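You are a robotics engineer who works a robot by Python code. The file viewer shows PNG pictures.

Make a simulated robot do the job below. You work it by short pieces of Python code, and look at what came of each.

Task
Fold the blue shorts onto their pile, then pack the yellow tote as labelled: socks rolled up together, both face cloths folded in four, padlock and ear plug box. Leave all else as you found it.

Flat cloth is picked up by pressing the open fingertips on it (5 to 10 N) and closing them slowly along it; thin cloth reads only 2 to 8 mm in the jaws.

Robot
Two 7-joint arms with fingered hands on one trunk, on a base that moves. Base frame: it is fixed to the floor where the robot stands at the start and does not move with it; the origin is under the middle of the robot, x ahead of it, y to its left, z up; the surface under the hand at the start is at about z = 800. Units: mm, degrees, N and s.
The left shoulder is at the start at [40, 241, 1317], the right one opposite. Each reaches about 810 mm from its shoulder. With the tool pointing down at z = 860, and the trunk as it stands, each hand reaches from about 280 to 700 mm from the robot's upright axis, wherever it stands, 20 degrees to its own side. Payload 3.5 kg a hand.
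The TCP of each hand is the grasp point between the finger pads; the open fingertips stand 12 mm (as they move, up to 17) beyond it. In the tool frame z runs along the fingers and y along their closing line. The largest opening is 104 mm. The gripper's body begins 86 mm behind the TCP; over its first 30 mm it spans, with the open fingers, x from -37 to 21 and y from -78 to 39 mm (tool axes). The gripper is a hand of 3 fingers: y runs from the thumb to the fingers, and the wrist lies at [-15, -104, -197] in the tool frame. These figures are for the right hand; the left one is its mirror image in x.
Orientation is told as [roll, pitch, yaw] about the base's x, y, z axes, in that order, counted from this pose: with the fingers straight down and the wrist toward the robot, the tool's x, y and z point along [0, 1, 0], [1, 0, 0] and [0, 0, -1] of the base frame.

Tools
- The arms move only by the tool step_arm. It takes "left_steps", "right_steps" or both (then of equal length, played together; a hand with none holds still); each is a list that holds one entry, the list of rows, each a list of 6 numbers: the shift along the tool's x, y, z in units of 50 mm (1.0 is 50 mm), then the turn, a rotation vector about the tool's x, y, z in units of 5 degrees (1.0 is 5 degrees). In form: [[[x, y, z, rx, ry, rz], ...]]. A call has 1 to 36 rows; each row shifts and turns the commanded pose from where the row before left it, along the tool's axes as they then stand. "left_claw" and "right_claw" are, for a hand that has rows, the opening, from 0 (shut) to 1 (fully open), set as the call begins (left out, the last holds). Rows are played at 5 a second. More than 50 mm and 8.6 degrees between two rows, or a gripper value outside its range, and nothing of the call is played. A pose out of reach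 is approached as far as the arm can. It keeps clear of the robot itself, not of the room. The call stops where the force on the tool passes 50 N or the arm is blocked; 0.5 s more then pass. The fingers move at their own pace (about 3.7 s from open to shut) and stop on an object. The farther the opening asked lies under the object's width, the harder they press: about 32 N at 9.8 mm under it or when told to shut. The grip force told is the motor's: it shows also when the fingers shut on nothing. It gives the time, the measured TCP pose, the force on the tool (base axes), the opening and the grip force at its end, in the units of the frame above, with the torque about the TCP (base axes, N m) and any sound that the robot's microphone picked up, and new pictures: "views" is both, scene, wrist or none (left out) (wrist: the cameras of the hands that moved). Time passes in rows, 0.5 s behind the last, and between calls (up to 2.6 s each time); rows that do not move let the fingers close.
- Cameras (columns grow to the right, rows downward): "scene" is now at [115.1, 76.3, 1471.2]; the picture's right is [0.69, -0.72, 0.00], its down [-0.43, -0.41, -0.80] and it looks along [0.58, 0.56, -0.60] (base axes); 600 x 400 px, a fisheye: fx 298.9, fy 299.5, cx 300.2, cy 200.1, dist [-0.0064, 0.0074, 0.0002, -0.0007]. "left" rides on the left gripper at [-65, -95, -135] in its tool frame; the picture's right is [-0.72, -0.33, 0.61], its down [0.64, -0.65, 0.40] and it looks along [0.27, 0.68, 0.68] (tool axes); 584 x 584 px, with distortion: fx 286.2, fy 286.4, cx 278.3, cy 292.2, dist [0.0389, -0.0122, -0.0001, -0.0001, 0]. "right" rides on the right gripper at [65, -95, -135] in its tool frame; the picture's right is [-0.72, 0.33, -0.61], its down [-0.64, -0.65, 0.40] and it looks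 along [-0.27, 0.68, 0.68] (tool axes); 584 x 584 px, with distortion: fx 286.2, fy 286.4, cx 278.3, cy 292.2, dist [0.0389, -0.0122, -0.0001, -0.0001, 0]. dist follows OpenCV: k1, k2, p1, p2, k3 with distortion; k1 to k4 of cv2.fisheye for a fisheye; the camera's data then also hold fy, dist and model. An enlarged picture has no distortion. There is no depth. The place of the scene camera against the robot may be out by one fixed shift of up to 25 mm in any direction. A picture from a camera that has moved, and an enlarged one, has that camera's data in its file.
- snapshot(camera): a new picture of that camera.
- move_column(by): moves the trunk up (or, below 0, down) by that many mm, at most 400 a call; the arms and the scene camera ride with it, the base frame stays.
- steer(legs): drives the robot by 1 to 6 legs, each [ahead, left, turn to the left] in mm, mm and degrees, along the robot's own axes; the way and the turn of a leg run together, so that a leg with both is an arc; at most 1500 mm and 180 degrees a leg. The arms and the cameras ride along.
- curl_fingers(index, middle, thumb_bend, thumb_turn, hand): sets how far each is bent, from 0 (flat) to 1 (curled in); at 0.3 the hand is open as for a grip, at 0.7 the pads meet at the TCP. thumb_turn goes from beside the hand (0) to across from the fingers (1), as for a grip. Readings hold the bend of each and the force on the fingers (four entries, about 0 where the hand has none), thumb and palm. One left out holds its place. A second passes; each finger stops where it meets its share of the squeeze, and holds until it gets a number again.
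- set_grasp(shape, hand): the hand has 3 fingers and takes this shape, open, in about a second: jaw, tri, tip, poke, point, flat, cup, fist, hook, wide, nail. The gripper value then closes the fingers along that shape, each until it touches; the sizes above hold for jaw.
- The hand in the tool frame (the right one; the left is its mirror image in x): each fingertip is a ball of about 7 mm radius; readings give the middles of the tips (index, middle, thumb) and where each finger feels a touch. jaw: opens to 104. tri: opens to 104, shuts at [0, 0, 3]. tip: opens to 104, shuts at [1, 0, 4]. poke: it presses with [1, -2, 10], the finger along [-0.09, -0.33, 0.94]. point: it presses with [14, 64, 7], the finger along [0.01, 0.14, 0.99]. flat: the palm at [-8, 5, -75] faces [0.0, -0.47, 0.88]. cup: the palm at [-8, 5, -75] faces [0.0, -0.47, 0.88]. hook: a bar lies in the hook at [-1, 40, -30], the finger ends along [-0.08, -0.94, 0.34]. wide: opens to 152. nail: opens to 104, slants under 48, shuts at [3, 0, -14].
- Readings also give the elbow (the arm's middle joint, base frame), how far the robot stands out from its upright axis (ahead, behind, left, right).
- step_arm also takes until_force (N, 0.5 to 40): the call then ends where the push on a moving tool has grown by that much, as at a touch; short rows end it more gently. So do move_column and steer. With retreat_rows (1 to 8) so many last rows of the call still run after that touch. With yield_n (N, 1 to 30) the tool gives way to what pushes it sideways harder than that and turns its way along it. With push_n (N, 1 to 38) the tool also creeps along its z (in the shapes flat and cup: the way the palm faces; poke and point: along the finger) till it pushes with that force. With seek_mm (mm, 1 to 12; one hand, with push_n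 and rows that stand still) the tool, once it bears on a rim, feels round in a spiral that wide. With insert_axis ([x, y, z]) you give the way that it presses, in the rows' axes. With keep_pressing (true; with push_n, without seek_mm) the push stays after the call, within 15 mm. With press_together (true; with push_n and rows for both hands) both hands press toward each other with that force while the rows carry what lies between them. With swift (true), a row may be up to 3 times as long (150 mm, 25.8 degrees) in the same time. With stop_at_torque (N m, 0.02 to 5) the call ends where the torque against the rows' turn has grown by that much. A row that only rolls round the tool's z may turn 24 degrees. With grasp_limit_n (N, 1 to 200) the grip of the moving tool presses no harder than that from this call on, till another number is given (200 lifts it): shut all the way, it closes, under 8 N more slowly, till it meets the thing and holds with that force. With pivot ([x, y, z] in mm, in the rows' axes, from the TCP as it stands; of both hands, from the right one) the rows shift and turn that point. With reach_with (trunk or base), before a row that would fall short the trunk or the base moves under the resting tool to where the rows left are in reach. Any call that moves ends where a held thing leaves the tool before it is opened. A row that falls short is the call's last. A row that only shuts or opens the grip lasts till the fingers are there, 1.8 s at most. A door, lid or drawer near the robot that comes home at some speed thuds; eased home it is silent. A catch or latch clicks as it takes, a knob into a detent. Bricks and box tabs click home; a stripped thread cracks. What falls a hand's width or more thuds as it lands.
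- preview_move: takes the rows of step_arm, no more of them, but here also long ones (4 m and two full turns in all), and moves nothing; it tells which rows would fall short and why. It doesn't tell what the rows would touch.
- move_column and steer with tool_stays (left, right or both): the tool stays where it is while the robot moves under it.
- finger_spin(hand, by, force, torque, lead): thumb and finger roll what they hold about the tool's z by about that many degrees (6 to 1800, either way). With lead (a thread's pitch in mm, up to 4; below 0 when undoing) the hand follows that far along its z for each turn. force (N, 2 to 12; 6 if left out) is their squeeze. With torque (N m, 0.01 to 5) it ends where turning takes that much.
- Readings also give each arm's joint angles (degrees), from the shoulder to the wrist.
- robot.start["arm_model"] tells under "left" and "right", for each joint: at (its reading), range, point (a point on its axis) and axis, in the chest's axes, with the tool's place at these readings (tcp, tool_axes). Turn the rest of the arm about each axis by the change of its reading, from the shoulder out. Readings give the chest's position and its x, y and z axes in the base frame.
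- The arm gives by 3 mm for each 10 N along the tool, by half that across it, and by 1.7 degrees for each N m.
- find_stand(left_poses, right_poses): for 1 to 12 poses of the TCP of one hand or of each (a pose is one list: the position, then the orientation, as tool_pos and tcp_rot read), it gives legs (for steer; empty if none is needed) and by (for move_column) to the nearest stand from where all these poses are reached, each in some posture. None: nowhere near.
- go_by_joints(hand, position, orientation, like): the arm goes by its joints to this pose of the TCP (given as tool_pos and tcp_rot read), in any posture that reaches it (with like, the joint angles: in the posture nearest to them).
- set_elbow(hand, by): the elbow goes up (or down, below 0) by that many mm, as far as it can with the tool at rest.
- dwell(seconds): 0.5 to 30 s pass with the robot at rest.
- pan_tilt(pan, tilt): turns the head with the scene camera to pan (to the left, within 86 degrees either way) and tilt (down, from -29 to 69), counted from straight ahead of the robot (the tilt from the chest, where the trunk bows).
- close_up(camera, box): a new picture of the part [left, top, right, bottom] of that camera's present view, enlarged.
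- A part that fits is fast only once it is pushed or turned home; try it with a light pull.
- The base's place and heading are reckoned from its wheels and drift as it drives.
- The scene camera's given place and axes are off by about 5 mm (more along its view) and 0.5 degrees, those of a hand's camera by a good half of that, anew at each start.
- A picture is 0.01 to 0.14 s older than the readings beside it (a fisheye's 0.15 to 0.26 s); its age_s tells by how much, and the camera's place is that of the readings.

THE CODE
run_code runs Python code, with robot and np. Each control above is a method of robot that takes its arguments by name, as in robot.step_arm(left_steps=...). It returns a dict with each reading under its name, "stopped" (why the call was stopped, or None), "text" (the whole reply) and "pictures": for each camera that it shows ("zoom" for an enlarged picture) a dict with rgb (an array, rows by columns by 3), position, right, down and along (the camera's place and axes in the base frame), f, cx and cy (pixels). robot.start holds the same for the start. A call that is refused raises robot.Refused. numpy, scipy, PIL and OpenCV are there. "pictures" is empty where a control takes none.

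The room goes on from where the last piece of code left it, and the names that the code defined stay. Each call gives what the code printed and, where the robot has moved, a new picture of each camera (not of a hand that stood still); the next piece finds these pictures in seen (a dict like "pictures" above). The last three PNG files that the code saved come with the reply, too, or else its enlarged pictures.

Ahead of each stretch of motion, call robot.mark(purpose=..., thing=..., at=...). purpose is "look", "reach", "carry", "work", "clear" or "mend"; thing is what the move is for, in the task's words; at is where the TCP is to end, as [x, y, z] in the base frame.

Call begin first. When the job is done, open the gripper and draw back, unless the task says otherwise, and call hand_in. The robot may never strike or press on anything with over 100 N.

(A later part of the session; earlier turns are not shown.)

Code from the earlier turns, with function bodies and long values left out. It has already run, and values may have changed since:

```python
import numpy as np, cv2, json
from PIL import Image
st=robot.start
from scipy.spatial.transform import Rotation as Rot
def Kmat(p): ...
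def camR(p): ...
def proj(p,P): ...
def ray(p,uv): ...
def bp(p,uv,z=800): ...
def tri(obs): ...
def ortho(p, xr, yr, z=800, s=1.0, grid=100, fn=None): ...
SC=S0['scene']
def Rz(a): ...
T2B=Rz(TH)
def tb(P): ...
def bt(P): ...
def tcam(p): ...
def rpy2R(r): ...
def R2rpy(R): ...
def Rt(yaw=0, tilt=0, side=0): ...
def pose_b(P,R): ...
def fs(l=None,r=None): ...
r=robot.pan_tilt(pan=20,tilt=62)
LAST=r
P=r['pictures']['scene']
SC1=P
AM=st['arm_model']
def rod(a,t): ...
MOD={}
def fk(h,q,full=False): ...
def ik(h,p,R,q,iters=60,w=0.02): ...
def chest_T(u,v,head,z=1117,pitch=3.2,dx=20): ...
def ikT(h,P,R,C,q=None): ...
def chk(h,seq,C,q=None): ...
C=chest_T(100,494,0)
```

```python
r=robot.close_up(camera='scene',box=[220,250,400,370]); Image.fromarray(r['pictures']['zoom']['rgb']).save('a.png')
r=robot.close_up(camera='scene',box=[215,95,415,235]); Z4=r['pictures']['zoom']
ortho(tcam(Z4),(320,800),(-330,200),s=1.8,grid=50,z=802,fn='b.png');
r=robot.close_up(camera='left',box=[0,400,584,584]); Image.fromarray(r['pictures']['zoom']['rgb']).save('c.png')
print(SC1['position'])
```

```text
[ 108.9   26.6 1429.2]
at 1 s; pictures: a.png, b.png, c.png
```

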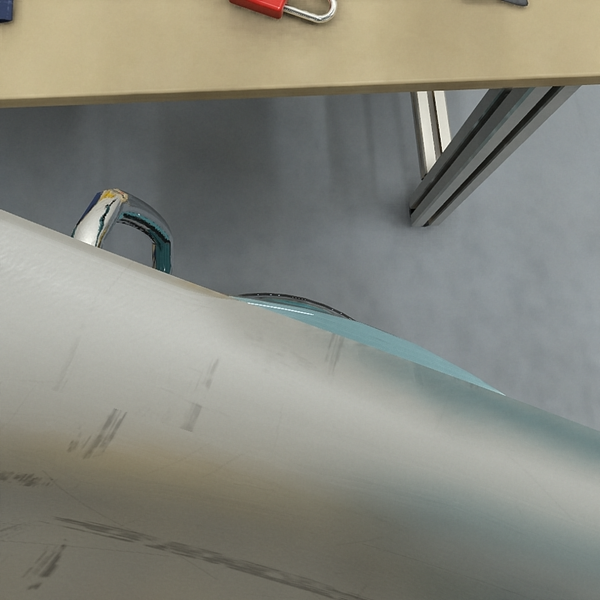

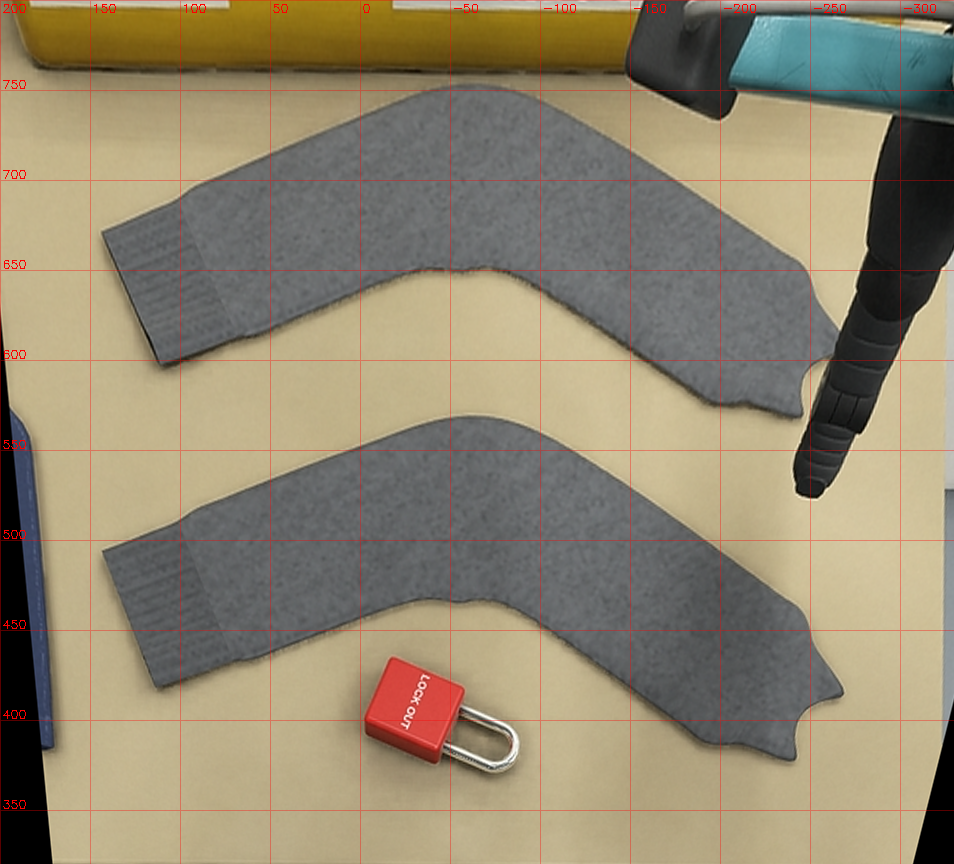

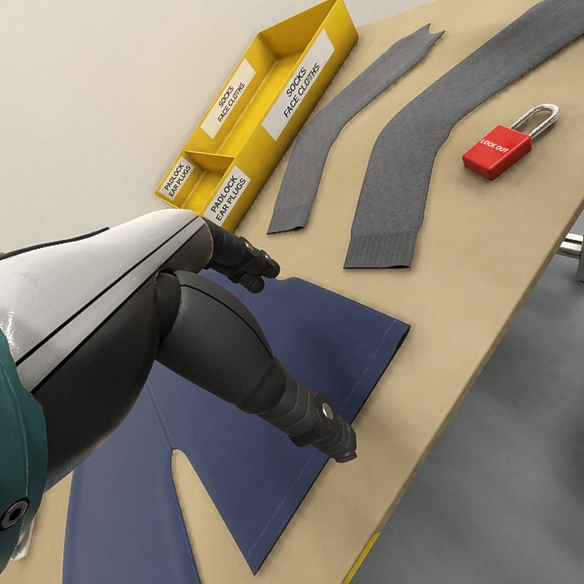

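```python
import itertools,time
def ikbest(h,P,R,C,seeds=None):
    best=None
    for s in (seeds or [[20,30,0,90,0,0,0],[40,60,-60,100,90,-50,0],[40,60,-60,100,-90,50,0],[60,20,-80,80,0,0,0]]):
        s=np.array(s,float)
        q,ep,er,pts=ikT(h,P,R,C,s)
        lo,hi=MOD[h]['rng'].T; mg=np.minimum(q-lo,hi-q).min()
        sc=mg-ep*3-er*5
        if best is None or sc>best[0]: best=(sc,q,ep,er,pts)
    return best
def show(h,P,R,C,tag=''):
    sc,q,ep,er,pts=ikbest(h,P,R,C); c,Rc=C
    print(tag,h,np.round(P),'sc %.0f err %.0f %.0f'%(sc,ep,er),'q',np.round(q),'elb',np.round(pts[3]),'wr(chest)',np.round((pts[5]-c)@Rc))
t=time.time()
for (uA,vA,hA,D) in [(170,640,15,400),(170,560,25,400),(170,720,0,400)]:
    CA=chest_T(uA,vA,hA,1097,8,45); CB=chest_T(uA,vA-D,hA,1097,8,45)
    print('--',uA,vA,hA,D)
    show('left',[410,797,805],Rt(-95),CA,'A')
    show('right',[845,675,805],Rt(80),CA,'A')
    show('left',[410,195,815],Rt(-85),CB,'B')
    show('right',[845,317,815],Rt(90,0,-20),CB,'B')
    show('right',[845,317,815],Rt(90,0,20),CB,'B')
print(time.time()-t)
```

```text
-- 170 640 15 400
A left [410 797 805] sc 10 err 0 0 q [ 53.  46. -62. 134. -96.  74. 146.] elb [ 282. 1127.  944.] wr(chest) [288. 182. -55.]
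A right [845 675 805] sc 30 err 0 0 q [ 79.  12. -51.  32.  81. -69. -57.] elb [ 585.  458. 1014.] wr(chest) [ 593. -242.  -12.]
B left [410 195 815] sc 19 err 0 0 q [ 78.   9. -93. 125.  60. -61.  18.] elb [440. 578. 989.] wr(chest) [218.  -5. -55.]
B right [845 317 815] sc 42 err 0 0 q [ 78.  19. -67.  56. -99.  53. 126.] elb [ 585.   24. 1006.] wr(chest) [ 556. -187.  -14.]
B right [845 317 815] sc -207 err 66 6 q [  95.    6. -126.   19.  -12.   74.  111.] elb [ 588.   95. 1061.] wr(chest) [ 601. -225.   -5.]
-- 170 560 25 400
A left [410 797 805] sc 23 err 0 0 q [  96.   48. -106.  121.  -68.   53.  120.] elb [ 239. 1086. 1077.] wr(chest) [348. 196. -47.]
A right [845 675 805] sc 44 err 0 0 q [ 75.  21. -52.  46.  79. -66. -44.] elb [616. 405. 998.] wr(chest) [ 575. -275.  -15.]
B left [410 195 815] sc 19 err 0 0 q [ 83.  16. -95. 125.  73. -54.   0.] elb [ 365.  576. 1015.] wr(chest) [247.  23. -51.]
B right [845 317 815] sc 49 err 0 0 q [ 85.  26. -84.  61.  85. -44. -40.] elb [ 627.  -12. 1035.] wr(chest) [ 548. -215.  -15.]
B right [845 317 815] sc -167 err 54 5 q [  95.   11. -123.   21.  -14.   70.  115.] elb [ 616.   64. 1062.] wr(chest) [ 600. -268.   -8.]
-- 170 720 0 400
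A left [410 797 805] sc -27 err 7 1 q [  22.   30.  -35.  144. -118.   97.  158.] elb [ 322. 1096.  838.] wr(chest) [237. 179. -67.]
A right [845 675 805] sc -86 err 30 3 q [  92.    0. -112.   19.  -34.   61.  105.] elb [ 534.  505. 1054.] wr(chest) [ 595. -156.  -10.]
B left [410 195 815] sc 21 err 0 0 q [ 74.   5. -90. 123.  49. -69.  32.] elb [511. 560. 970.] wr(chest) [211. -20. -56.]
B right [845 317 815] sc 21 err 0 0 q [ 90.  -2. -98.  24. -54.  51.  95.] elb [ 532.  118. 1051.] wr(chest) [ 584. -107.  -10.]
B right [845 317 815] sc -325 err 102 7 q [ 87.  -2. -74.  19. 112. -82. -66.] elb [ 531.  117. 1044.] wr(chest) [ 591. -131.   -5.]
0.9209237098693848
at 1 s; pictures: none, as the robot has not moved
```

```python
from scipy.spatial.transform import Slerp
def cur(h,r=None):
    r=r or LAST
    return bt(r[h+'_tool_pos']), T2B.T@rpy2R(r[h+'_tcp_rot'])
def basepose():
    x,y,hd=LAST['robot x, y, heading']; p=bt([x,y,0]); return p[0],p[1],hd-np.degrees(np.arctan2(T2B[1,0],T2B[0,0]))
def chestnow():
    return bt(LAST['chest position']), T2B.T@np.array(LAST['chest axes'],float).T
def ang(Ra,Rb): return np.degrees(np.linalg.norm(Rot.from_matrix(Ra.T@Rb).as_rotvec()))
def torows(p,R,poses):
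    rows=[]
    for P,Q in poses:
        rows.append([float(x) for x in np.r_[R.T@(np.asarray(P,float)-p)/50, np.degrees(Rot.from_matrix(R.T@Q).as_rotvec())/5]])
        p,R=np.asarray(P,float),Q
    return rows
def sample(paths,step=40,astep=7.5,n=None,smooth=True,ease=True):
    # paths: {hand:[(P,R),...]} with the start first, equal counts; a shared pace through the waypoints
    from scipy.interpolate import PchipInterpolator
    m=len(next(iter(paths.values())))
    seg=np.array([max(1e-3,max(max(np.linalg.norm(np.asarray(w[i+1][0],float)-w[i][0])/step,ang(w[i][1],w[i+1][1])/astep) for w in paths.values())) for i in range(m-1)])
    T=np.r_[0,np.cumsum(seg)]
    N=n or max(1,int(np.ceil(T[-1]*(1.15 if ease else 1))))
    while True:
        x=np.arange(1,N+1)/N
        if ease and N>3: x=0.65*x+0.35*(3*x*x-2*x**3)
        s=np.minimum(x*T[-1],T[-1]); out={}; ok=True
        for h,w in paths.items():
            Ps=np.array([a[0] for a in w],float)
            PP=PchipInterpolator(T,Ps)(s) if smooth and m>2 else np.stack([np.interp(s,T,Ps[:,k]) for k in range(3)],1)
            RR=Slerp(T,Rot.from_matrix([a[1] for a in w]))(s).as_matrix()
            out[h]=list(zip(PP,RR)); rw=np.array(torows(Ps[0],w[0][1],out[h]))
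            if np.linalg.norm(rw[:,:3],axis=1).max()>0.99 or np.linalg.norm(rw[:,3:],axis=1).max()>1.7: ok=False
        if ok: return out
        N+=1
def mkrows(l=None,r=None,**k):
    paths={}
    for h,w in(('left',l),('right',r)):
        if w is not None:
            p,R=cur(h); ww=[(p,R)]
            for a in w: ww.append((np.array(a[0],float), ww[-1][1] if a[1] is None else a[1]))
            paths[h]=ww
    sp=sample(paths,**k)
    return {h:torows(*paths[h][0],sp[h]) for h in paths}
def tool_angles(R):
    return R2rpy(R)
def rep(r=None):
    r=r or LAST
    print('t',r['clock'],'stopped:',r['stopped'],'| base',np.round(basepose(),1))
    for h in('left','right'):
        p,R=cur(h,r)
        print(h,np.round(p,1),'rpy',R2rpy(R),'F',np.array(r[h+'_contact_force'])@T2B,'gap',r[h+'_finger_gap'],'grip',r[h+'_grip_force'],'ff',r[h+'_finger forces'],'\n    q',np.round(r[h+'_joint angles']),'elb',np.round(bt(r[h+'_elbow'])))
    extra=[l for l in r['text'].split('\n') if not any(l.startswith(k) for k in st.keys())]
    if extra: print(extra)
def mark(purpose,thing,at): robot.mark(purpose=purpose,thing=thing,at=[float(round(x)) for x in tb(at)])
def pv(l=None,r=None,**k):
    rows=mkrows(l,r,**k)
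    if len(next(iter(rows.values())))>36: rows=mkrows(l,r,**dict(k,step=49,astep=8.5,ease=False))
    n=len(next(iter(rows.values())))
    o=robot.preview_move(**{h+'_steps':[v[:36]] for h,v in rows.items()})
    print(n,'rows:',o['text']); return o
def go(l=None,r=None,lc=None,rc=None,hold=0,step=40,astep=7.5,n=None,smooth=True,ease=True,quiet=False,**kw):
    global LAST
    rows=mkrows(l,r,step=step,astep=astep,n=n,smooth=smooth,ease=ease)
    for h in rows: rows[h]+= [[0.]*6]*hold
    N=len(next(iter(rows.values()))); k=int(np.ceil(N/36)); c=int(np.ceil(N/k))
    for i in range(0,N,c):
        a={h+'_steps':[v[i:i+c]] for h,v in rows.items()}
        if lc is not None and 'left' in rows: a['left_claw']=float(lc)
        if rc is not None and 'right' in rows: a['right_claw']=float(rc)
        LAST=robot.step_arm(**a,**kw)
        if LAST['stopped']: break
    if not quiet: rep()
    return LAST
def rob(x,y,z):
    u,v,h=basepose(); return np.array([u,v,0])+Rz(np.radians(h))@np.array([x,y,z],float)
def legto(u,v,h):
    u0,v0,h0=basepose(); d=Rz(np.radians(h0)).T@np.array([u-u0,v-v0,0]); return [float(d[0]),float(d[1]),float(h-h0)]
hd=basepose()[2]; print(basepose())
LR=[(rob(380,200,1180),Rt(hd-115))]; RR_=[(rob(600,-170,1180),Rt(hd+58,0,-12))]
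print(Rt(90,0,-20)[:,2])
pv(LR,RR_);
for (uA,vA,hA,D) in [(150,510,25,260),(160,520,22,260)]:
    CA=chest_T(uA,vA,hA,1097,8,45); CB=chest_T(uA,vA-D,hA,1097,8,45)
    print('--',uA,vA,hA,D)
    show('left',[410,797,805],Rt(-95),CA,'A')
    show('right',[845,675,805],Rt(80,0,-12),CA,'A')
    show('left',[410,195,815],Rt(-85,0,-20),CB,'B')
    show('right',[845,317,815],Rt(90,0,-12),CB,'B')
```

```text
(np.float64(1.676913091664199), np.float64(2.44089378773539), np.float64(-23.0))
[ 0.3 -0.  -0.9]
18 rows: right hand would fall short: row 15, 16, 17, 18 (row 15: joint 7 at its end (1 is at the shoulder); short by 14.0 mm and 3.0 degrees; another posture of the arm reaches the last pose; with reach_with the robot looks for a place from which the rows are in reach)
left fingertips at the last pose, as now bent (base frame): [[351.0, 152.0, 1177.0], [366.0, 144.0, 1176.0], [406.0, 255.0, 1178.0]]
right fingertips at the last pose, as now bent (base frame): [[626.0, -117.0, 1176.0], [641.0, -126.0, 1178.0], [569.0, -219.0, 1178.0]]
-- 150 510 25 260
A left [410 797 805] sc 31 err 0 0 q [  94.   52. -103.  113.  -63.   60.  109.] elb [ 204. 1042. 1073.] wr(chest) [387. 233. -41.]
A right [845 675 805] sc 40 err 0 0 q [ 84.  17. -78.  42.  88. -49. -40.] elb [ 599.  385. 1030.] wr(chest) [ 581. -215.  -15.]
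B left [410 195 815] sc 19 err 0 0 q [ 76.  -4. -89.  96.  94. -62. -10.] elb [380. 566. 983.] wr(chest) [291. -90. -62.]
B right [845 317 815] sc 54 err 0 0 q [ 76.  32. -60.  57.  86. -61. -55.] elb [ 599.   39. 1006.] wr(chest) [ 552. -317.   -9.]
-- 160 520 22 260
A left [410 797 805] sc 25 err 0 0 q [  92.   57. -101.  119.  -67.   58.  113.] elb [ 213. 1058. 1068.] wr(chest) [361. 249. -45.]
A right [845 675 805] sc 38 err 0 0 q [ 84.  15. -78.  43.  88. -49. -40.] elb [ 599.  385. 1029.] wr(chest) [ 578. -188.  -16.]
B left [410 195 815] sc 21 err 0 0 q [ 76.  -2. -90. 100.  92. -59.  -4.] elb [404. 575. 984.] wr(chest) [283. -78. -63.]
B right [845 317 815] sc 53 err 0 0 q [ 76.  30. -61.  57.  86. -61. -55.] elb [ 599.   39. 1005.] wr(chest) [ 555. -291.   -9.]
at 1 s; pictures: scene
```

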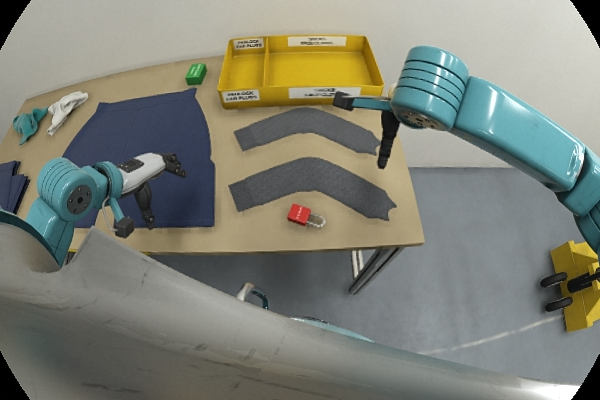

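```python
mark('reach','blue shorts',RR_[0][0])
pb=pose_b(*RR_[0])
LAST=robot.go_by_joints(hand='right',position=pb[:3],orientation=pb[3:],like=[76,30,-60,65,80,-58,-40]); rep()
mark('reach','blue shorts',LR[0][0])
go(l=LR,lc=0.45)
LAST=robot.move_column(by=-220); rep(); print(LAST['text'])
```

```text
t 6.5 stopped: None | base [  1.7   2.4 -23. ]
left [376.  231.  958.1] rpy [  0.    0.  -22.8] F [-0.1 -0.4 -0.3] gap 103.5 grip 0.0 ff [0.1, 0.2, 0.0, 0.0, 0.0, 0.0] 
    q [-40.  27.  28. 143.  34. -67.   7.] elb [  37.  405. 1109.]
right [ 487.5 -388.9 1180. ] rpy [-12.3   0.   34.9] F [ 0.3  0.5 -0.7] gap 103.7 grip 0.0 ff [0.0, 0.0, 0.0, 0.0, 0.1, 0.0] 
    q [ 82.  34. -60.  79.  77. -72. -22.] elb [ 127. -475. 1282.]
t 10.6 stopped: None | base [  1.7   2.4 -23. ]
left [ 429.7   38.  1180.5] rpy [  -0.1    0.1 -137.8] F [-0.3 -0.3 -0.4] gap 47.5 grip 0.1 ff [0.0, 0.0, 0.1, 0.0, 0.1, 0.0] 
    q [  67.   45.  -41.  103.  112. -104.  -55.] elb [ 404.  310. 1237.]
right [ 487.8 -388.5 1180. ] rpy [-12.3   0.   34.9] F [-0.2  0.4 -0.1] gap 103.7 grip 0.1 ff [0.0, 0.0, 0.0, 0.0, 0.0, 0.1] 
    q [ 82.  34. -60.  79.  77. -72. -22.] elb [ 128. -476. 1282.]
["left joints allow a turn about the tool's z of: [130.0, -210.0]"]
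t 13.9 stopped: None | base [  1.7   2.4 -23. ]
left [429.6  38.6 961. ] rpy [   0.1    0.2 -137.8] F [-0.  -0.1  0.1] gap 47.5 grip 0.1 ff [0.0, 0.1, 0.1, 0.0, 0.0, 0.0] 
    q [  66.   47.  -28.  119.  114. -106.  -44.] elb [443. 303. 984.]
right [ 487.4 -389.   960.5] rpy [-12.    0.2  34.9] F [ 0.2  0.7 -0.3] gap 103.7 grip 0.1 ff [0.0, 0.0, 0.1, 0.0, 0.1, 0.0] 
    q [ 78.  35. -40.  98.  67. -87. -15.] elb [ 165. -501. 1004.]
clock: 13.9
left_tool_pos: [381.1, 202.1, 961.0]
left_tcp_rot: [0.1, 0.2, -115.0]
left_contact_force: [0.0, -0.1, 0.1]
left_wrist_torque: [0.02, 0.01, -0.02]
left_finger_gap: 47.5
left_grip_force: 0.1
left_shape: jaw
left_bend: [0.52, 0.52, 0.51, 1.0]
left_finger forces: [0.0, 0.1, 0.1, 0.0, 0.0, 0.0]
left_fingertips: [[-6.4, 30.5, 3.5], [10.2, 31.3, 2.5], [0.3, -30.6, 2.8]]
left_joint angles: [66.5, 46.7, -27.7, 118.7, 113.8, -106.4, -43.9]
left_elbow: [291.0, 451.0, 984.0]
right_tool_pos: [600.1, -169.7, 960.5]
right_tcp_rot: [-12.0, 0.2, 57.7]
right_contact_force: [-0.1, 0.7, -0.3]
right_wrist_torque: [-0.09, 0.0, -0.03]
right_finger_gap: 103.7
right_grip_force: 0.1
right_shape: jaw
right_bend: [0.3, 0.3, 0.3, 0.97]
right_finger forces: [0.0, 0.0, 0.1, 0.0, 0.1, 0.0]
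right_fingertips: [[6.4, 58.0, 2.8], [-10.8, 59.6, 4.5], [0.4, -58.5, 2.9]]
right_joint angles: [78.5, 34.8, -40.4, 97.8, 67.2, -87.0, -15.0]
right_elbow: [346.0, -398.0, 1004.0]
trunk travel left (down, up): [-192.0, 562.0]
robot x, y, heading: [0.6, 2.9, -0.2]
stands out: [660.0, 240.0, 530.0, 480.0]
chest position: [83.1, 0.0, 1097.5]
chest axes: [[0.973, 0.0, -0.2307], [0.0, 1.0, 0.0], [0.2307, 0.0, 0.973]]
head pan, tilt: [20.0, 62.0]
at 14 s; pictures: scene, right, left
```

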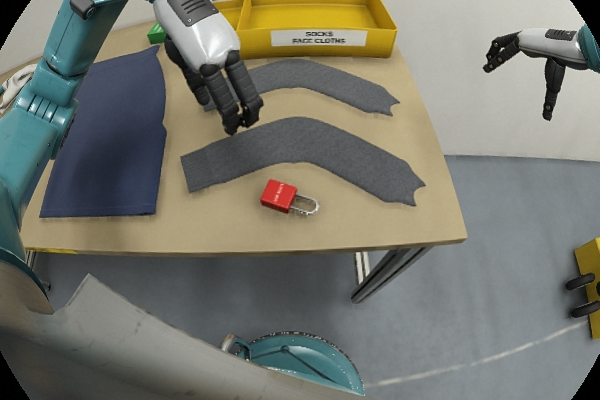

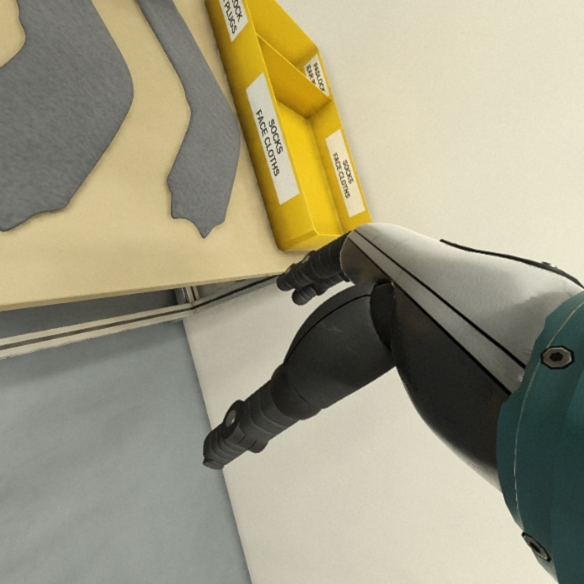

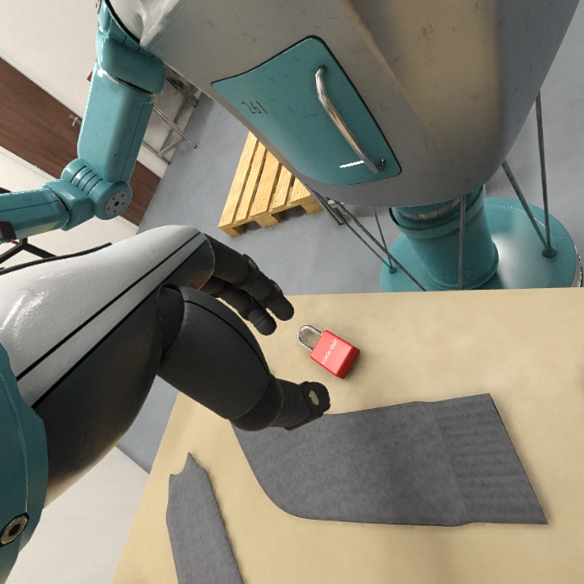

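```python
Lc=seen['left']; Sc=seen['scene']
def hit_y(p,uv,y):
    d=ray(p,uv); o=np.array(p['position']); return o+d*((y-o[1])/d[:,1])[:,None]
print(hit_y(Lc,[[322,68],[318,85],[372,165],[382,165],[400,205],[463,200],[460,288]],0))
print('handle tri',tri([(Lc,[372,166]),(Sc,[232,336])]))
print('floor things',bt(bp(Lc,[[228,236],[325,210],[255,130]],100)))
print('base rim',bp(Lc,[[583,260],[382,275],[520,200]],250))
print('ironing board',bt(bp(SC,[[27,187],[0,168],[0,210]],850)),bt(bp(SC,[[30,245],[0,250],[40,255]],0)))
o=robot.find_stand(left_poses=[pose_b([410,797,805],Rt(-95))],right_poses=[pose_b([845,675,805],Rt(80,0,-10))]); print(o['text'])
for (uA,vA,hA,D) in [(120,520,25,260),(130,540,22,260)]:
    CA=chest_T(uA,vA,hA,1097,13.3,83); CB=chest_T(uA,vA-D,hA,1097,13.3,83)
    print('--',uA,vA,hA,D)
    def sh(h,P,R,C,tag):
        q,ep,er,pts=ikT(h,P,R,C,LAST[h+'_joint angles']); print(tag,h,'err %.0f %.0f'%(ep,er),np.round(q),'elb',np.round(pts[3]),'wr',np.round((pts[5]-C[0])@C[1]))
    sh('left',[410,797,805],Rt(-95),CA,'A')
    sh('right',[845,675,805],Rt(80,0,-10),CA,'A')
    sh('left',[410,195,815],Rt(-85,0,-20),CB,'B')
    sh('right',[845,317,815],Rt(90,0,-12),CB,'B')
```

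```text
[[ 86.8   0.  930.3]
 [103.5   0.  923.3]
 [ 90.8   0.  768.6]
 [ 74.    0.  748.1]
 [ 79.9   0.  647.4]
 [-82.3   0.  437.8]
 [ 34.2   0.  167.5]]
handle tri (array([174.4,  99.1, 869.9]), [1.9, 1.9])
floor things [[ -467.5 -1425.4   100. ]
 [ -473.8  -635.7   100. ]
 [-1534.6 -1556.8   100. ]]
base rim [[ -79.7  219.1  250. ]
 [  95.2 -199.2  250. ]
 [-222.1   46.8  250. ]]
ironing board [[ 492.7 1740.9  850. ]
 [ 502.4 2440.8  850. ]
 [ 285.  1718.9  850. ]] [[ 453.  2785.5    0. ]
 [ 182.3 3149.9    0. ]
 [ 449.5 2522.2    0. ]]
legs: [[-75.0, 600.0, 0.0], [0.0, 0.0, 60.0]]
by: 0.0
-- 120 520 25 260
A left err 0 0 [ 67.  47. -63. 116.  99. -79. -59.] elb [ 197. 1044.  968.] wr [374. 211.  -9.]
A right err 0 0 [ 78.  17. -46.  49.  64. -63. -42.] elb [592. 398. 984.] wr [ 571. -240.   37.]
B left err 0 0 [ 75.  -9. -84.  93.  87. -68.  -8.] elb [378. 563. 955.] wr [ 281. -111.  -38.]
B right err 0 0 [ 72.  33. -43.  62.  76. -69. -56.] elb [592.  52. 975.] wr [ 536. -338.   38.]
-- 130 540 22 260
A left err 0 0 [ 62.  50. -59. 123.  96. -78. -53.] elb [ 211. 1064.  962.] wr [347. 220. -15.]
A right err 0 0 [ 77.  17. -47.  52.  64. -63. -42.] elb [594. 396. 980.] wr [ 566. -221.   36.]
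B left err 0 0 [ 74.  -9. -84.  96.  83. -67.  -2.] elb [401. 570. 950.] wr [ 270. -108.  -41.]
B right err 0 0 [ 73.  32. -44.  64.  76. -69. -56.] elb [591.  54. 974.] wr [ 536. -321.   38.]
at 14 s; pictures: scene
```

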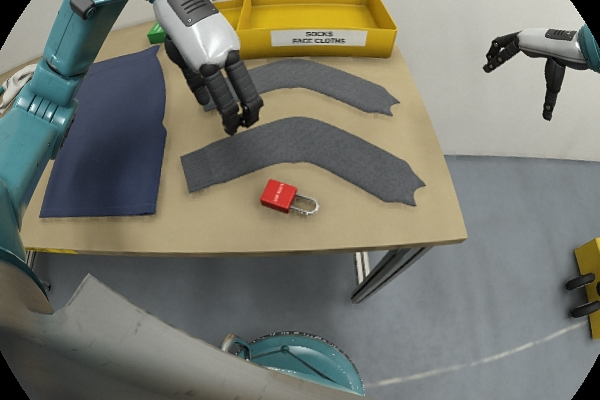

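```python
def arcleg(u,v,h):
    a,l,t=legto(u,v,h); th=np.radians(t)
    if abs(th)<1e-4: return [a,l,t]
    V=np.array([[np.sin(th),-(1-np.cos(th))],[1-np.cos(th),np.sin(th)]])/th
    x=np.linalg.solve(V,[a,l]); return [float(x[0]),float(x[1]),float(t)]
mark('reach','blue shorts',[410,797,960])
LAST=robot.steer(legs=[arcleg(5,260,24)]); rep()
if not LAST['stopped']:
    LAST=robot.steer(legs=[arcleg(120,525,24)]); rep()
    LAST=robot.pan_tilt(pan=-15,tilt=42)
    S=LAST['pictures']['scene']
    ortho(tcam(S),(250,1150),(-100,1350),s=0.8,fn='a.png');
```

```text
t 16.6 stopped: None | base [  6.7 251.6  25.1]
left [260.8 593.4 960.3] rpy [  0.    0.2 -89.8] F [ 0.3 -0.3 -0.3] gap 47.5 grip 0.1 ff [0.1, 0.1, 0.1, 0.1, 0.0, 0.0] 
    q [  66.   47.  -28.  119.  114. -106.  -44.] elb [ 73. 781. 983.]
right [616.5 350.6 960. ] rpy [-12.    0.3  82.9] F [-0.2 -0.  -0.2] gap 103.7 grip 0.0 ff [0.1, 0.0, 0.0, 0.0, 0.1, 0.0] 
    q [ 78.  35. -40.  98.  67. -87. -15.] elb [ 484.   36. 1004.]
t 18.9 stopped: None | base [109.3 518.5  23.8]
left [375.1 859.5 960.1] rpy [  0.    0.2 -90.7] F [ 0.2 -0.2 -0.6] gap 47.5 grip 0.1 ff [0.0, 0.0, 0.0, 0.0, 0.0, 0.1] 
    q [  66.   47.  -28.  119.  114. -106.  -44.] elb [ 190. 1049.  983.]
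right [726.7 610.8 960. ] rpy [-12.    0.3  81.9] F [-0.1 -0.4  0.1] gap 103.7 grip 0.0 ff [0.1, 0.0, 0.1, 0.1, 0.0, 0.0] 
    q [ 78.  35. -40.  98.  67. -87. -15.] elb [ 589.  298. 1004.]
at 20 s; pictures: scene, right, left, a.png
```

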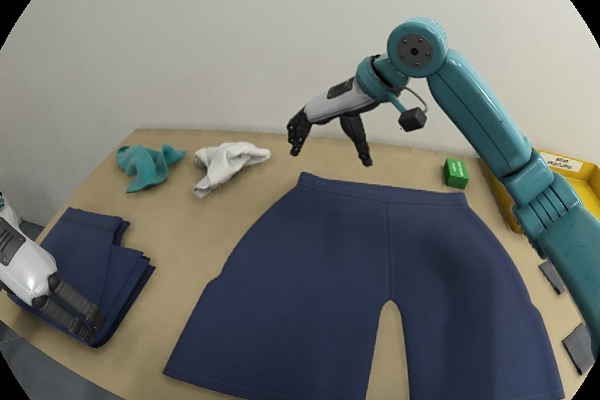

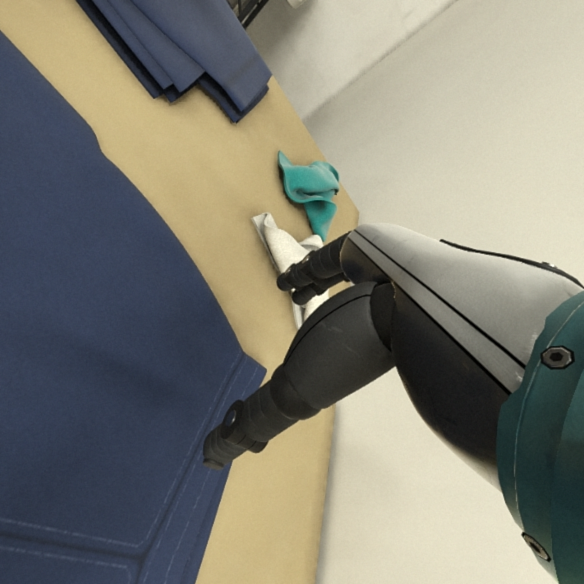

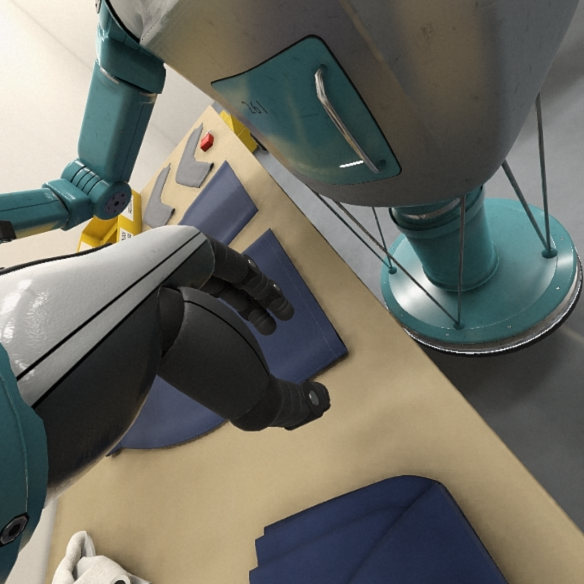

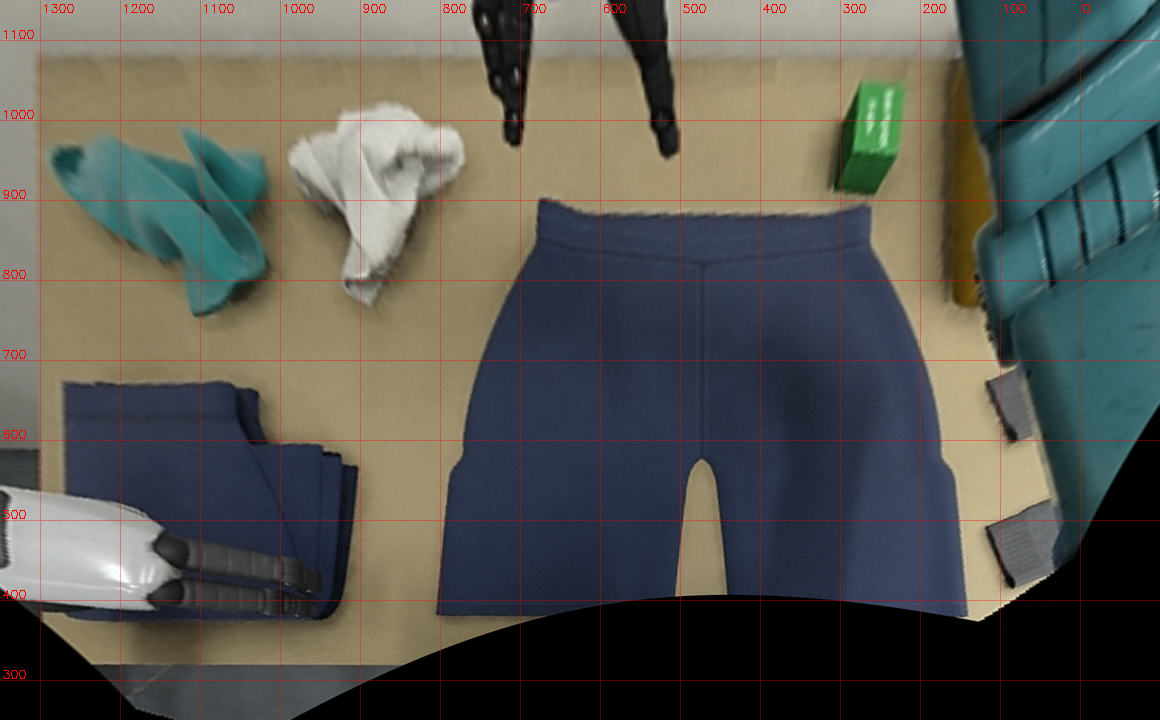

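```python
def zoomT(cam,pts,pad=10,base=None):
    # enlarged picture round table-frame points
    b=base or robot.snapshot(camera=cam)['pictures'][cam]
    uv=proj(tcam(b),pts); H,W=b['rgb'].shape[:2]
    lo=uv.min(0)-pad; hi=uv.max(0)+pad
    c=(lo+hi)/2; hs=max((hi-lo).max()/2,25)
    box=[max(0,c[0]-hs),max(0,c[1]-hs),min(W,c[0]+hs),min(H,c[1]+hs)]
    return tcam(robot.close_up(camera=cam,box=[int(round(x)) for x in box])['pictures']['zoom'])
def top(cam,ur,vr,z=802,s=None,grid=50,fn=None,tiles=1):
    b=robot.snapshot(camera=cam)['pictures'][cam]
    s=s or min(900/(ur[1]-ur[0]),1100/(vr[1]-vr[0]))
    im=ortho(tcam(b),ur,vr,z=z,s=s,grid=0)
    us=np.linspace(*ur,tiles+1); vs=np.linspace(*vr,tiles+1)
    for i in range(tiles):
        for j in range(tiles):
            try:
                Z=zoomT(cam,[[a,c,z] for a in us[i:i+2] for c in vs[j:j+2]],base=b)
            except Exception as e: continue
            a=ortho(Z,ur,vr,z=z,s=s,grid=0)
            m=ortho(dict(Z,rgb=np.full_like(Z['rgb'],255)),ur,vr,z=z,s=s,grid=0)[...,0]>254
            m=cv2.erode(m.astype(np.uint8),np.ones((5,5)))>0
            m&=a.sum(2)>0
            im[m]=a[m]
    raw=im.copy()
    if grid:
        ov=im.copy()
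        for x in range(int(np.ceil(ur[0]/grid))*grid,int(ur[1])+1,grid):
            r=int(round((ur[1]-x)*s)); cv2.line(ov,(0,r),(im.shape[1],r),(255,0,0),1)
            for I in(im,ov): cv2.putText(I,str(x),(2,r-2),0,0.45,(255,0,0),1)
        for y in range(int(np.ceil(vr[0]/grid))*grid,int(vr[1])+1,grid):
            c=int(round((vr[1]-y)*s)); cv2.line(ov,(c,0),(c,im.shape[0]),(255,0,0),1)
            for I in(im,ov): cv2.putText(I,str(y),(c+2,12),0,0.45,(255,0,0),1)
        im=cv2.addWeighted(im,0.7,ov,0.3,0)
    if fn: Image.fromarray(im).save(fn)
    return im
def save(fn,*ims):
    H=max(i.shape[0] for i in ims)
    Image.fromarray(np.hstack([np.pad(i,((0,H-i.shape[0]),(0,4),(0,0))) for i in ims])).save(fn)
save('a.png',top('scene',(300,500),(700,900),s=3),top('left',(300,500),(700,900),s=3))
save('b.png',top('scene',(750,950),(580,780),s=3),top('right',(750,950),(580,780),s=3))
save('c.png',top('scene',(330,950),(100,850),s=1.3,tiles=2))
```

```text
at 20 s; pictures: a.png, b.png, c.png
```

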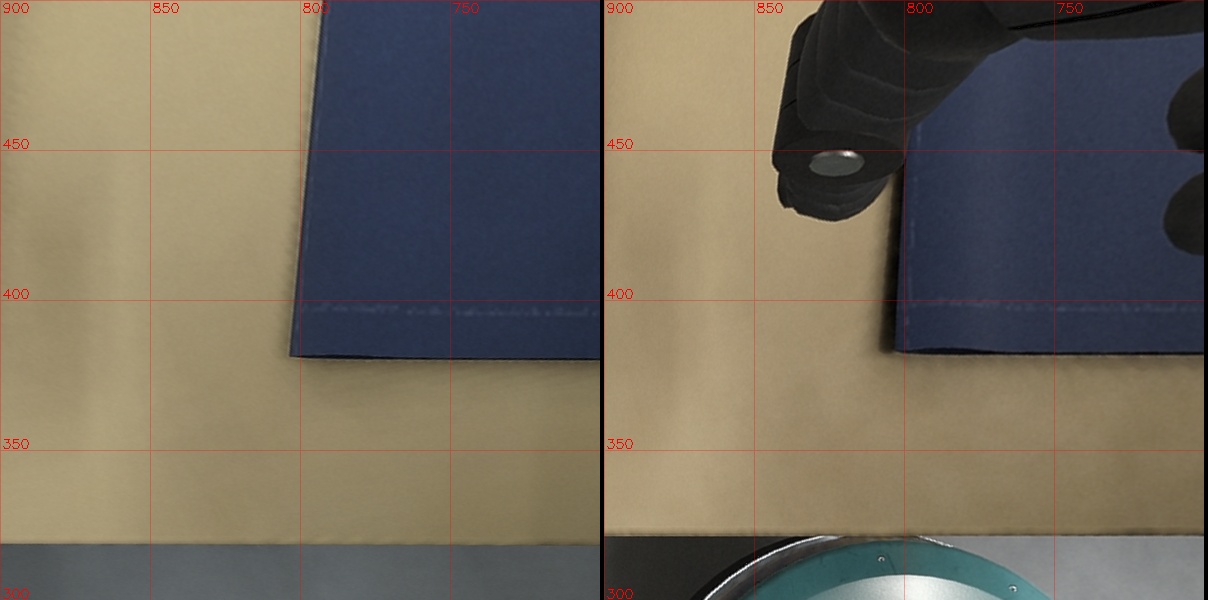

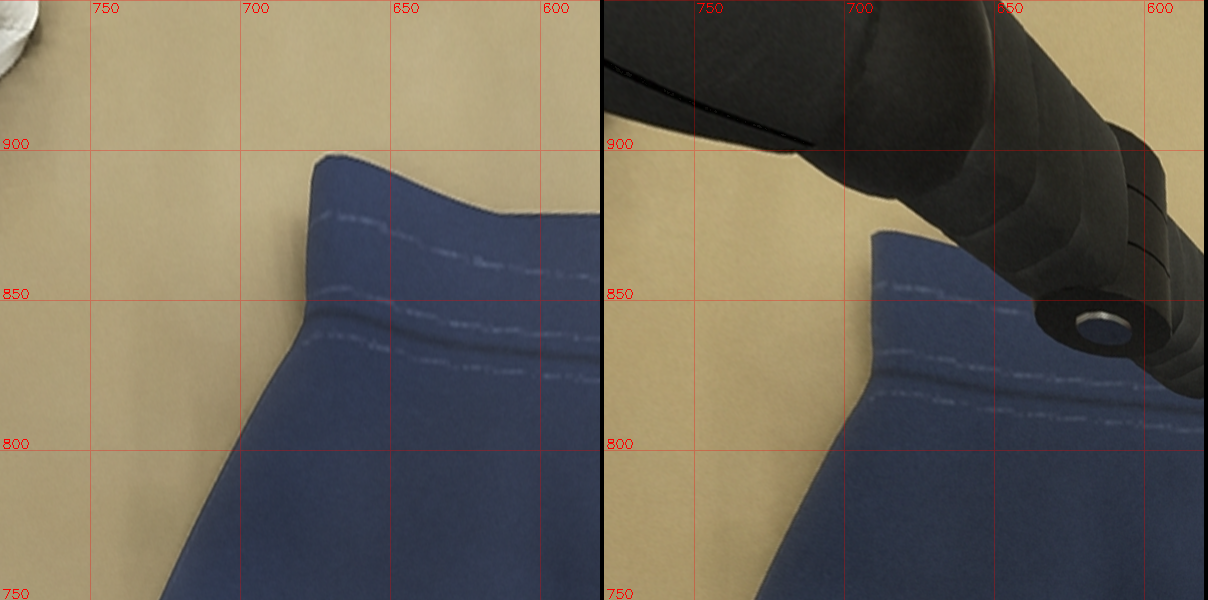

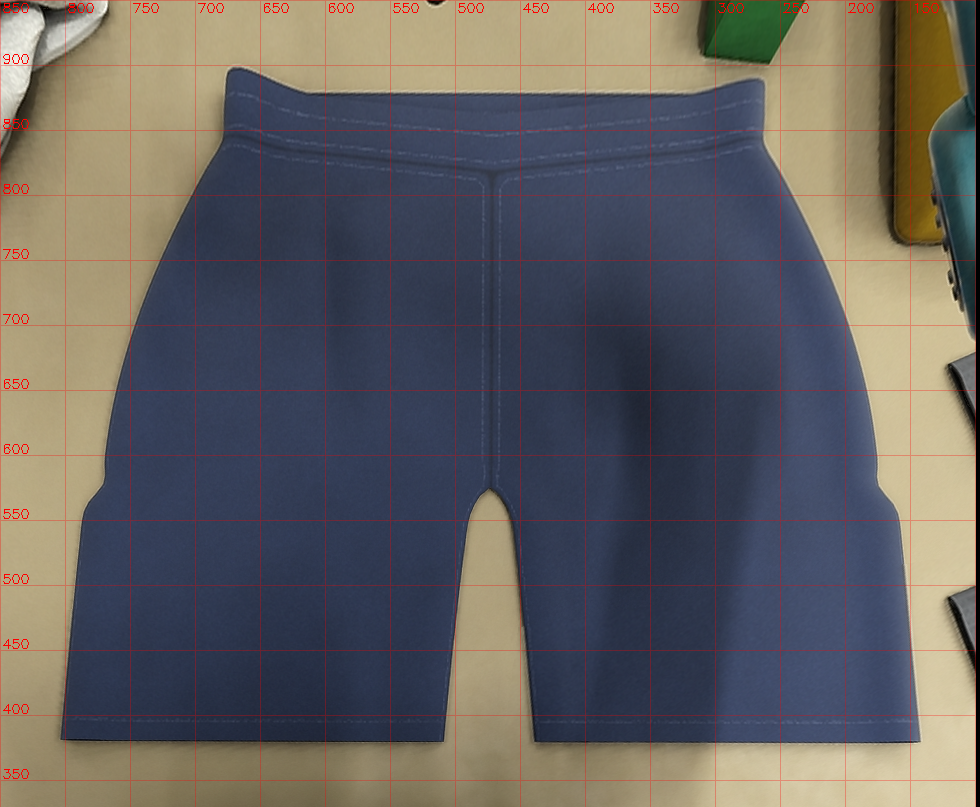

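```python
save('a.png',top('scene',(740,920),(440,760),s=3,z=803))
save('b.png',top('right',(740,920),(440,760),s=3,z=803))
Za=zoomT('right',[[870,680,810],[820,640,810],[820,700,800]],pad=20); Zb=zoomT('scene',[[870,680,810],[820,640,810],[820,700,800]],pad=10)
save('c.png',Za['rgb'],Zb['rgb']); print(Za['position'],Zb['position'])
```

```text
[ 623.1  531.1 1080.1] [ 320.6  584.1 1236.5]
at 20 s; pictures: a.png, b.png, c.png
```

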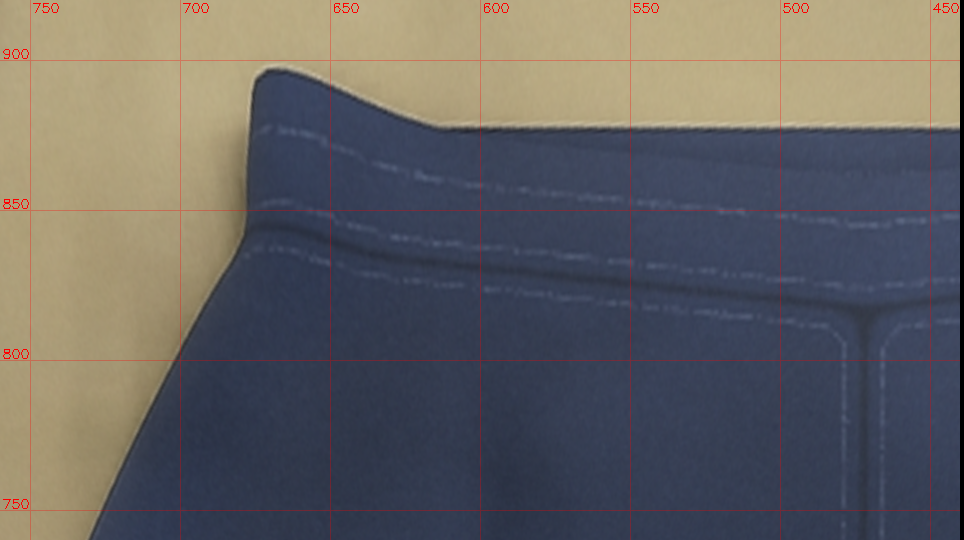

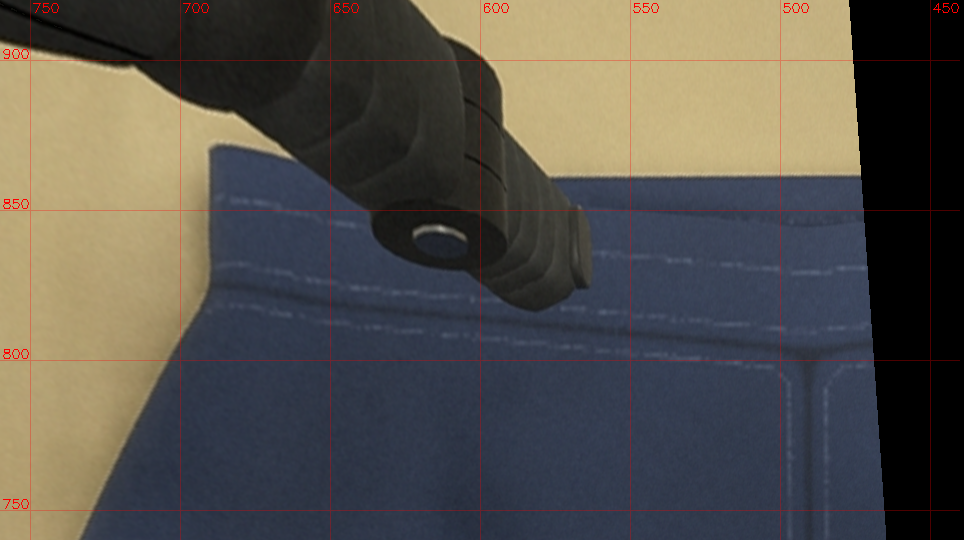

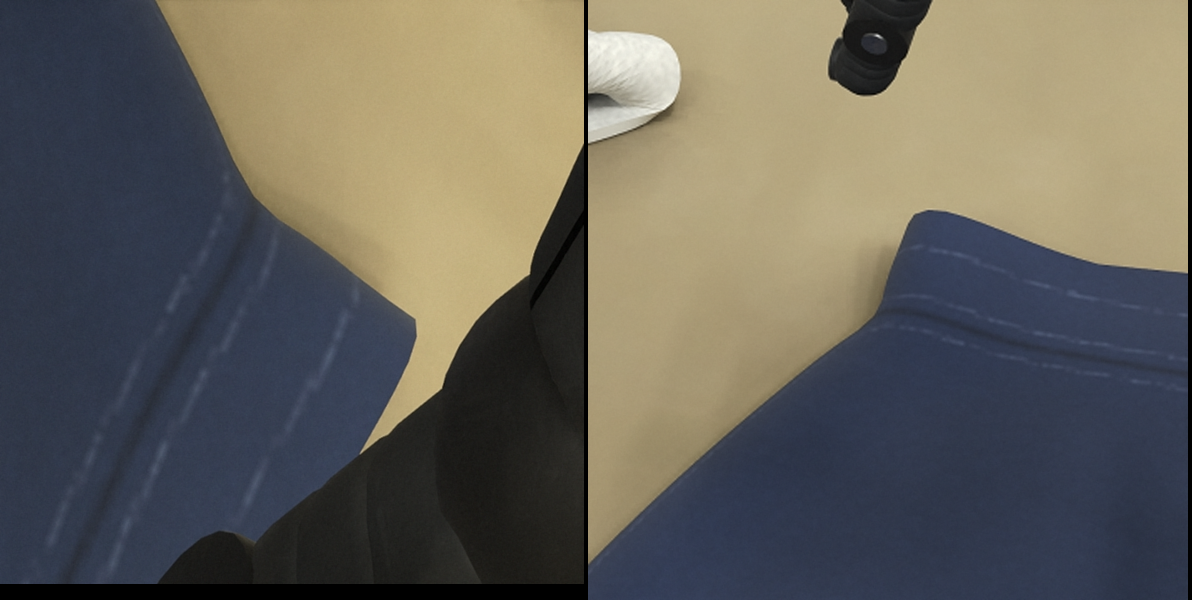

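```python
def tips(h,r=None):
    r=r or LAST; p,R=cur(h,r); return p+np.array(r[h+'_fingertips'])@R.T
def overlay(Z,pts,rad=7,col=(255,0,0)):
    im=Z['rgb'].copy()
    for P in pts:
        uv=proj(Z,[P])[0]; d=(np.array(P)-Z['position'])@Z['along']
        if abs(uv[0])<5000: cv2.circle(im,(int(round(uv[0])),int(round(uv[1]))),max(2,int(rad*Z['f']/d)),col,1)
    return im
Za=zoomT('scene',tips('right'),pad=20); Zb=zoomT('scene',tips('left'),pad=25)
save('a.png',overlay(Za,tips('right')),overlay(Zb,tips('left')))
Zc=zoomT('right',tips('right'),pad=40); Zd=zoomT('left',tips('left'),pad=40)
save('b.png',overlay(Zc,tips('right')),overlay(Zd,tips('left')))
save('c.png',top('left',(300,900),(100,850),s=1.2,z=803))
print(Za['position'],Za['along'])
```

```text
[ 320.6  584.1 1236.5] [ 0.7  0.1 -0.7]
at 20 s; pictures: a.png, b.png, c.png
```

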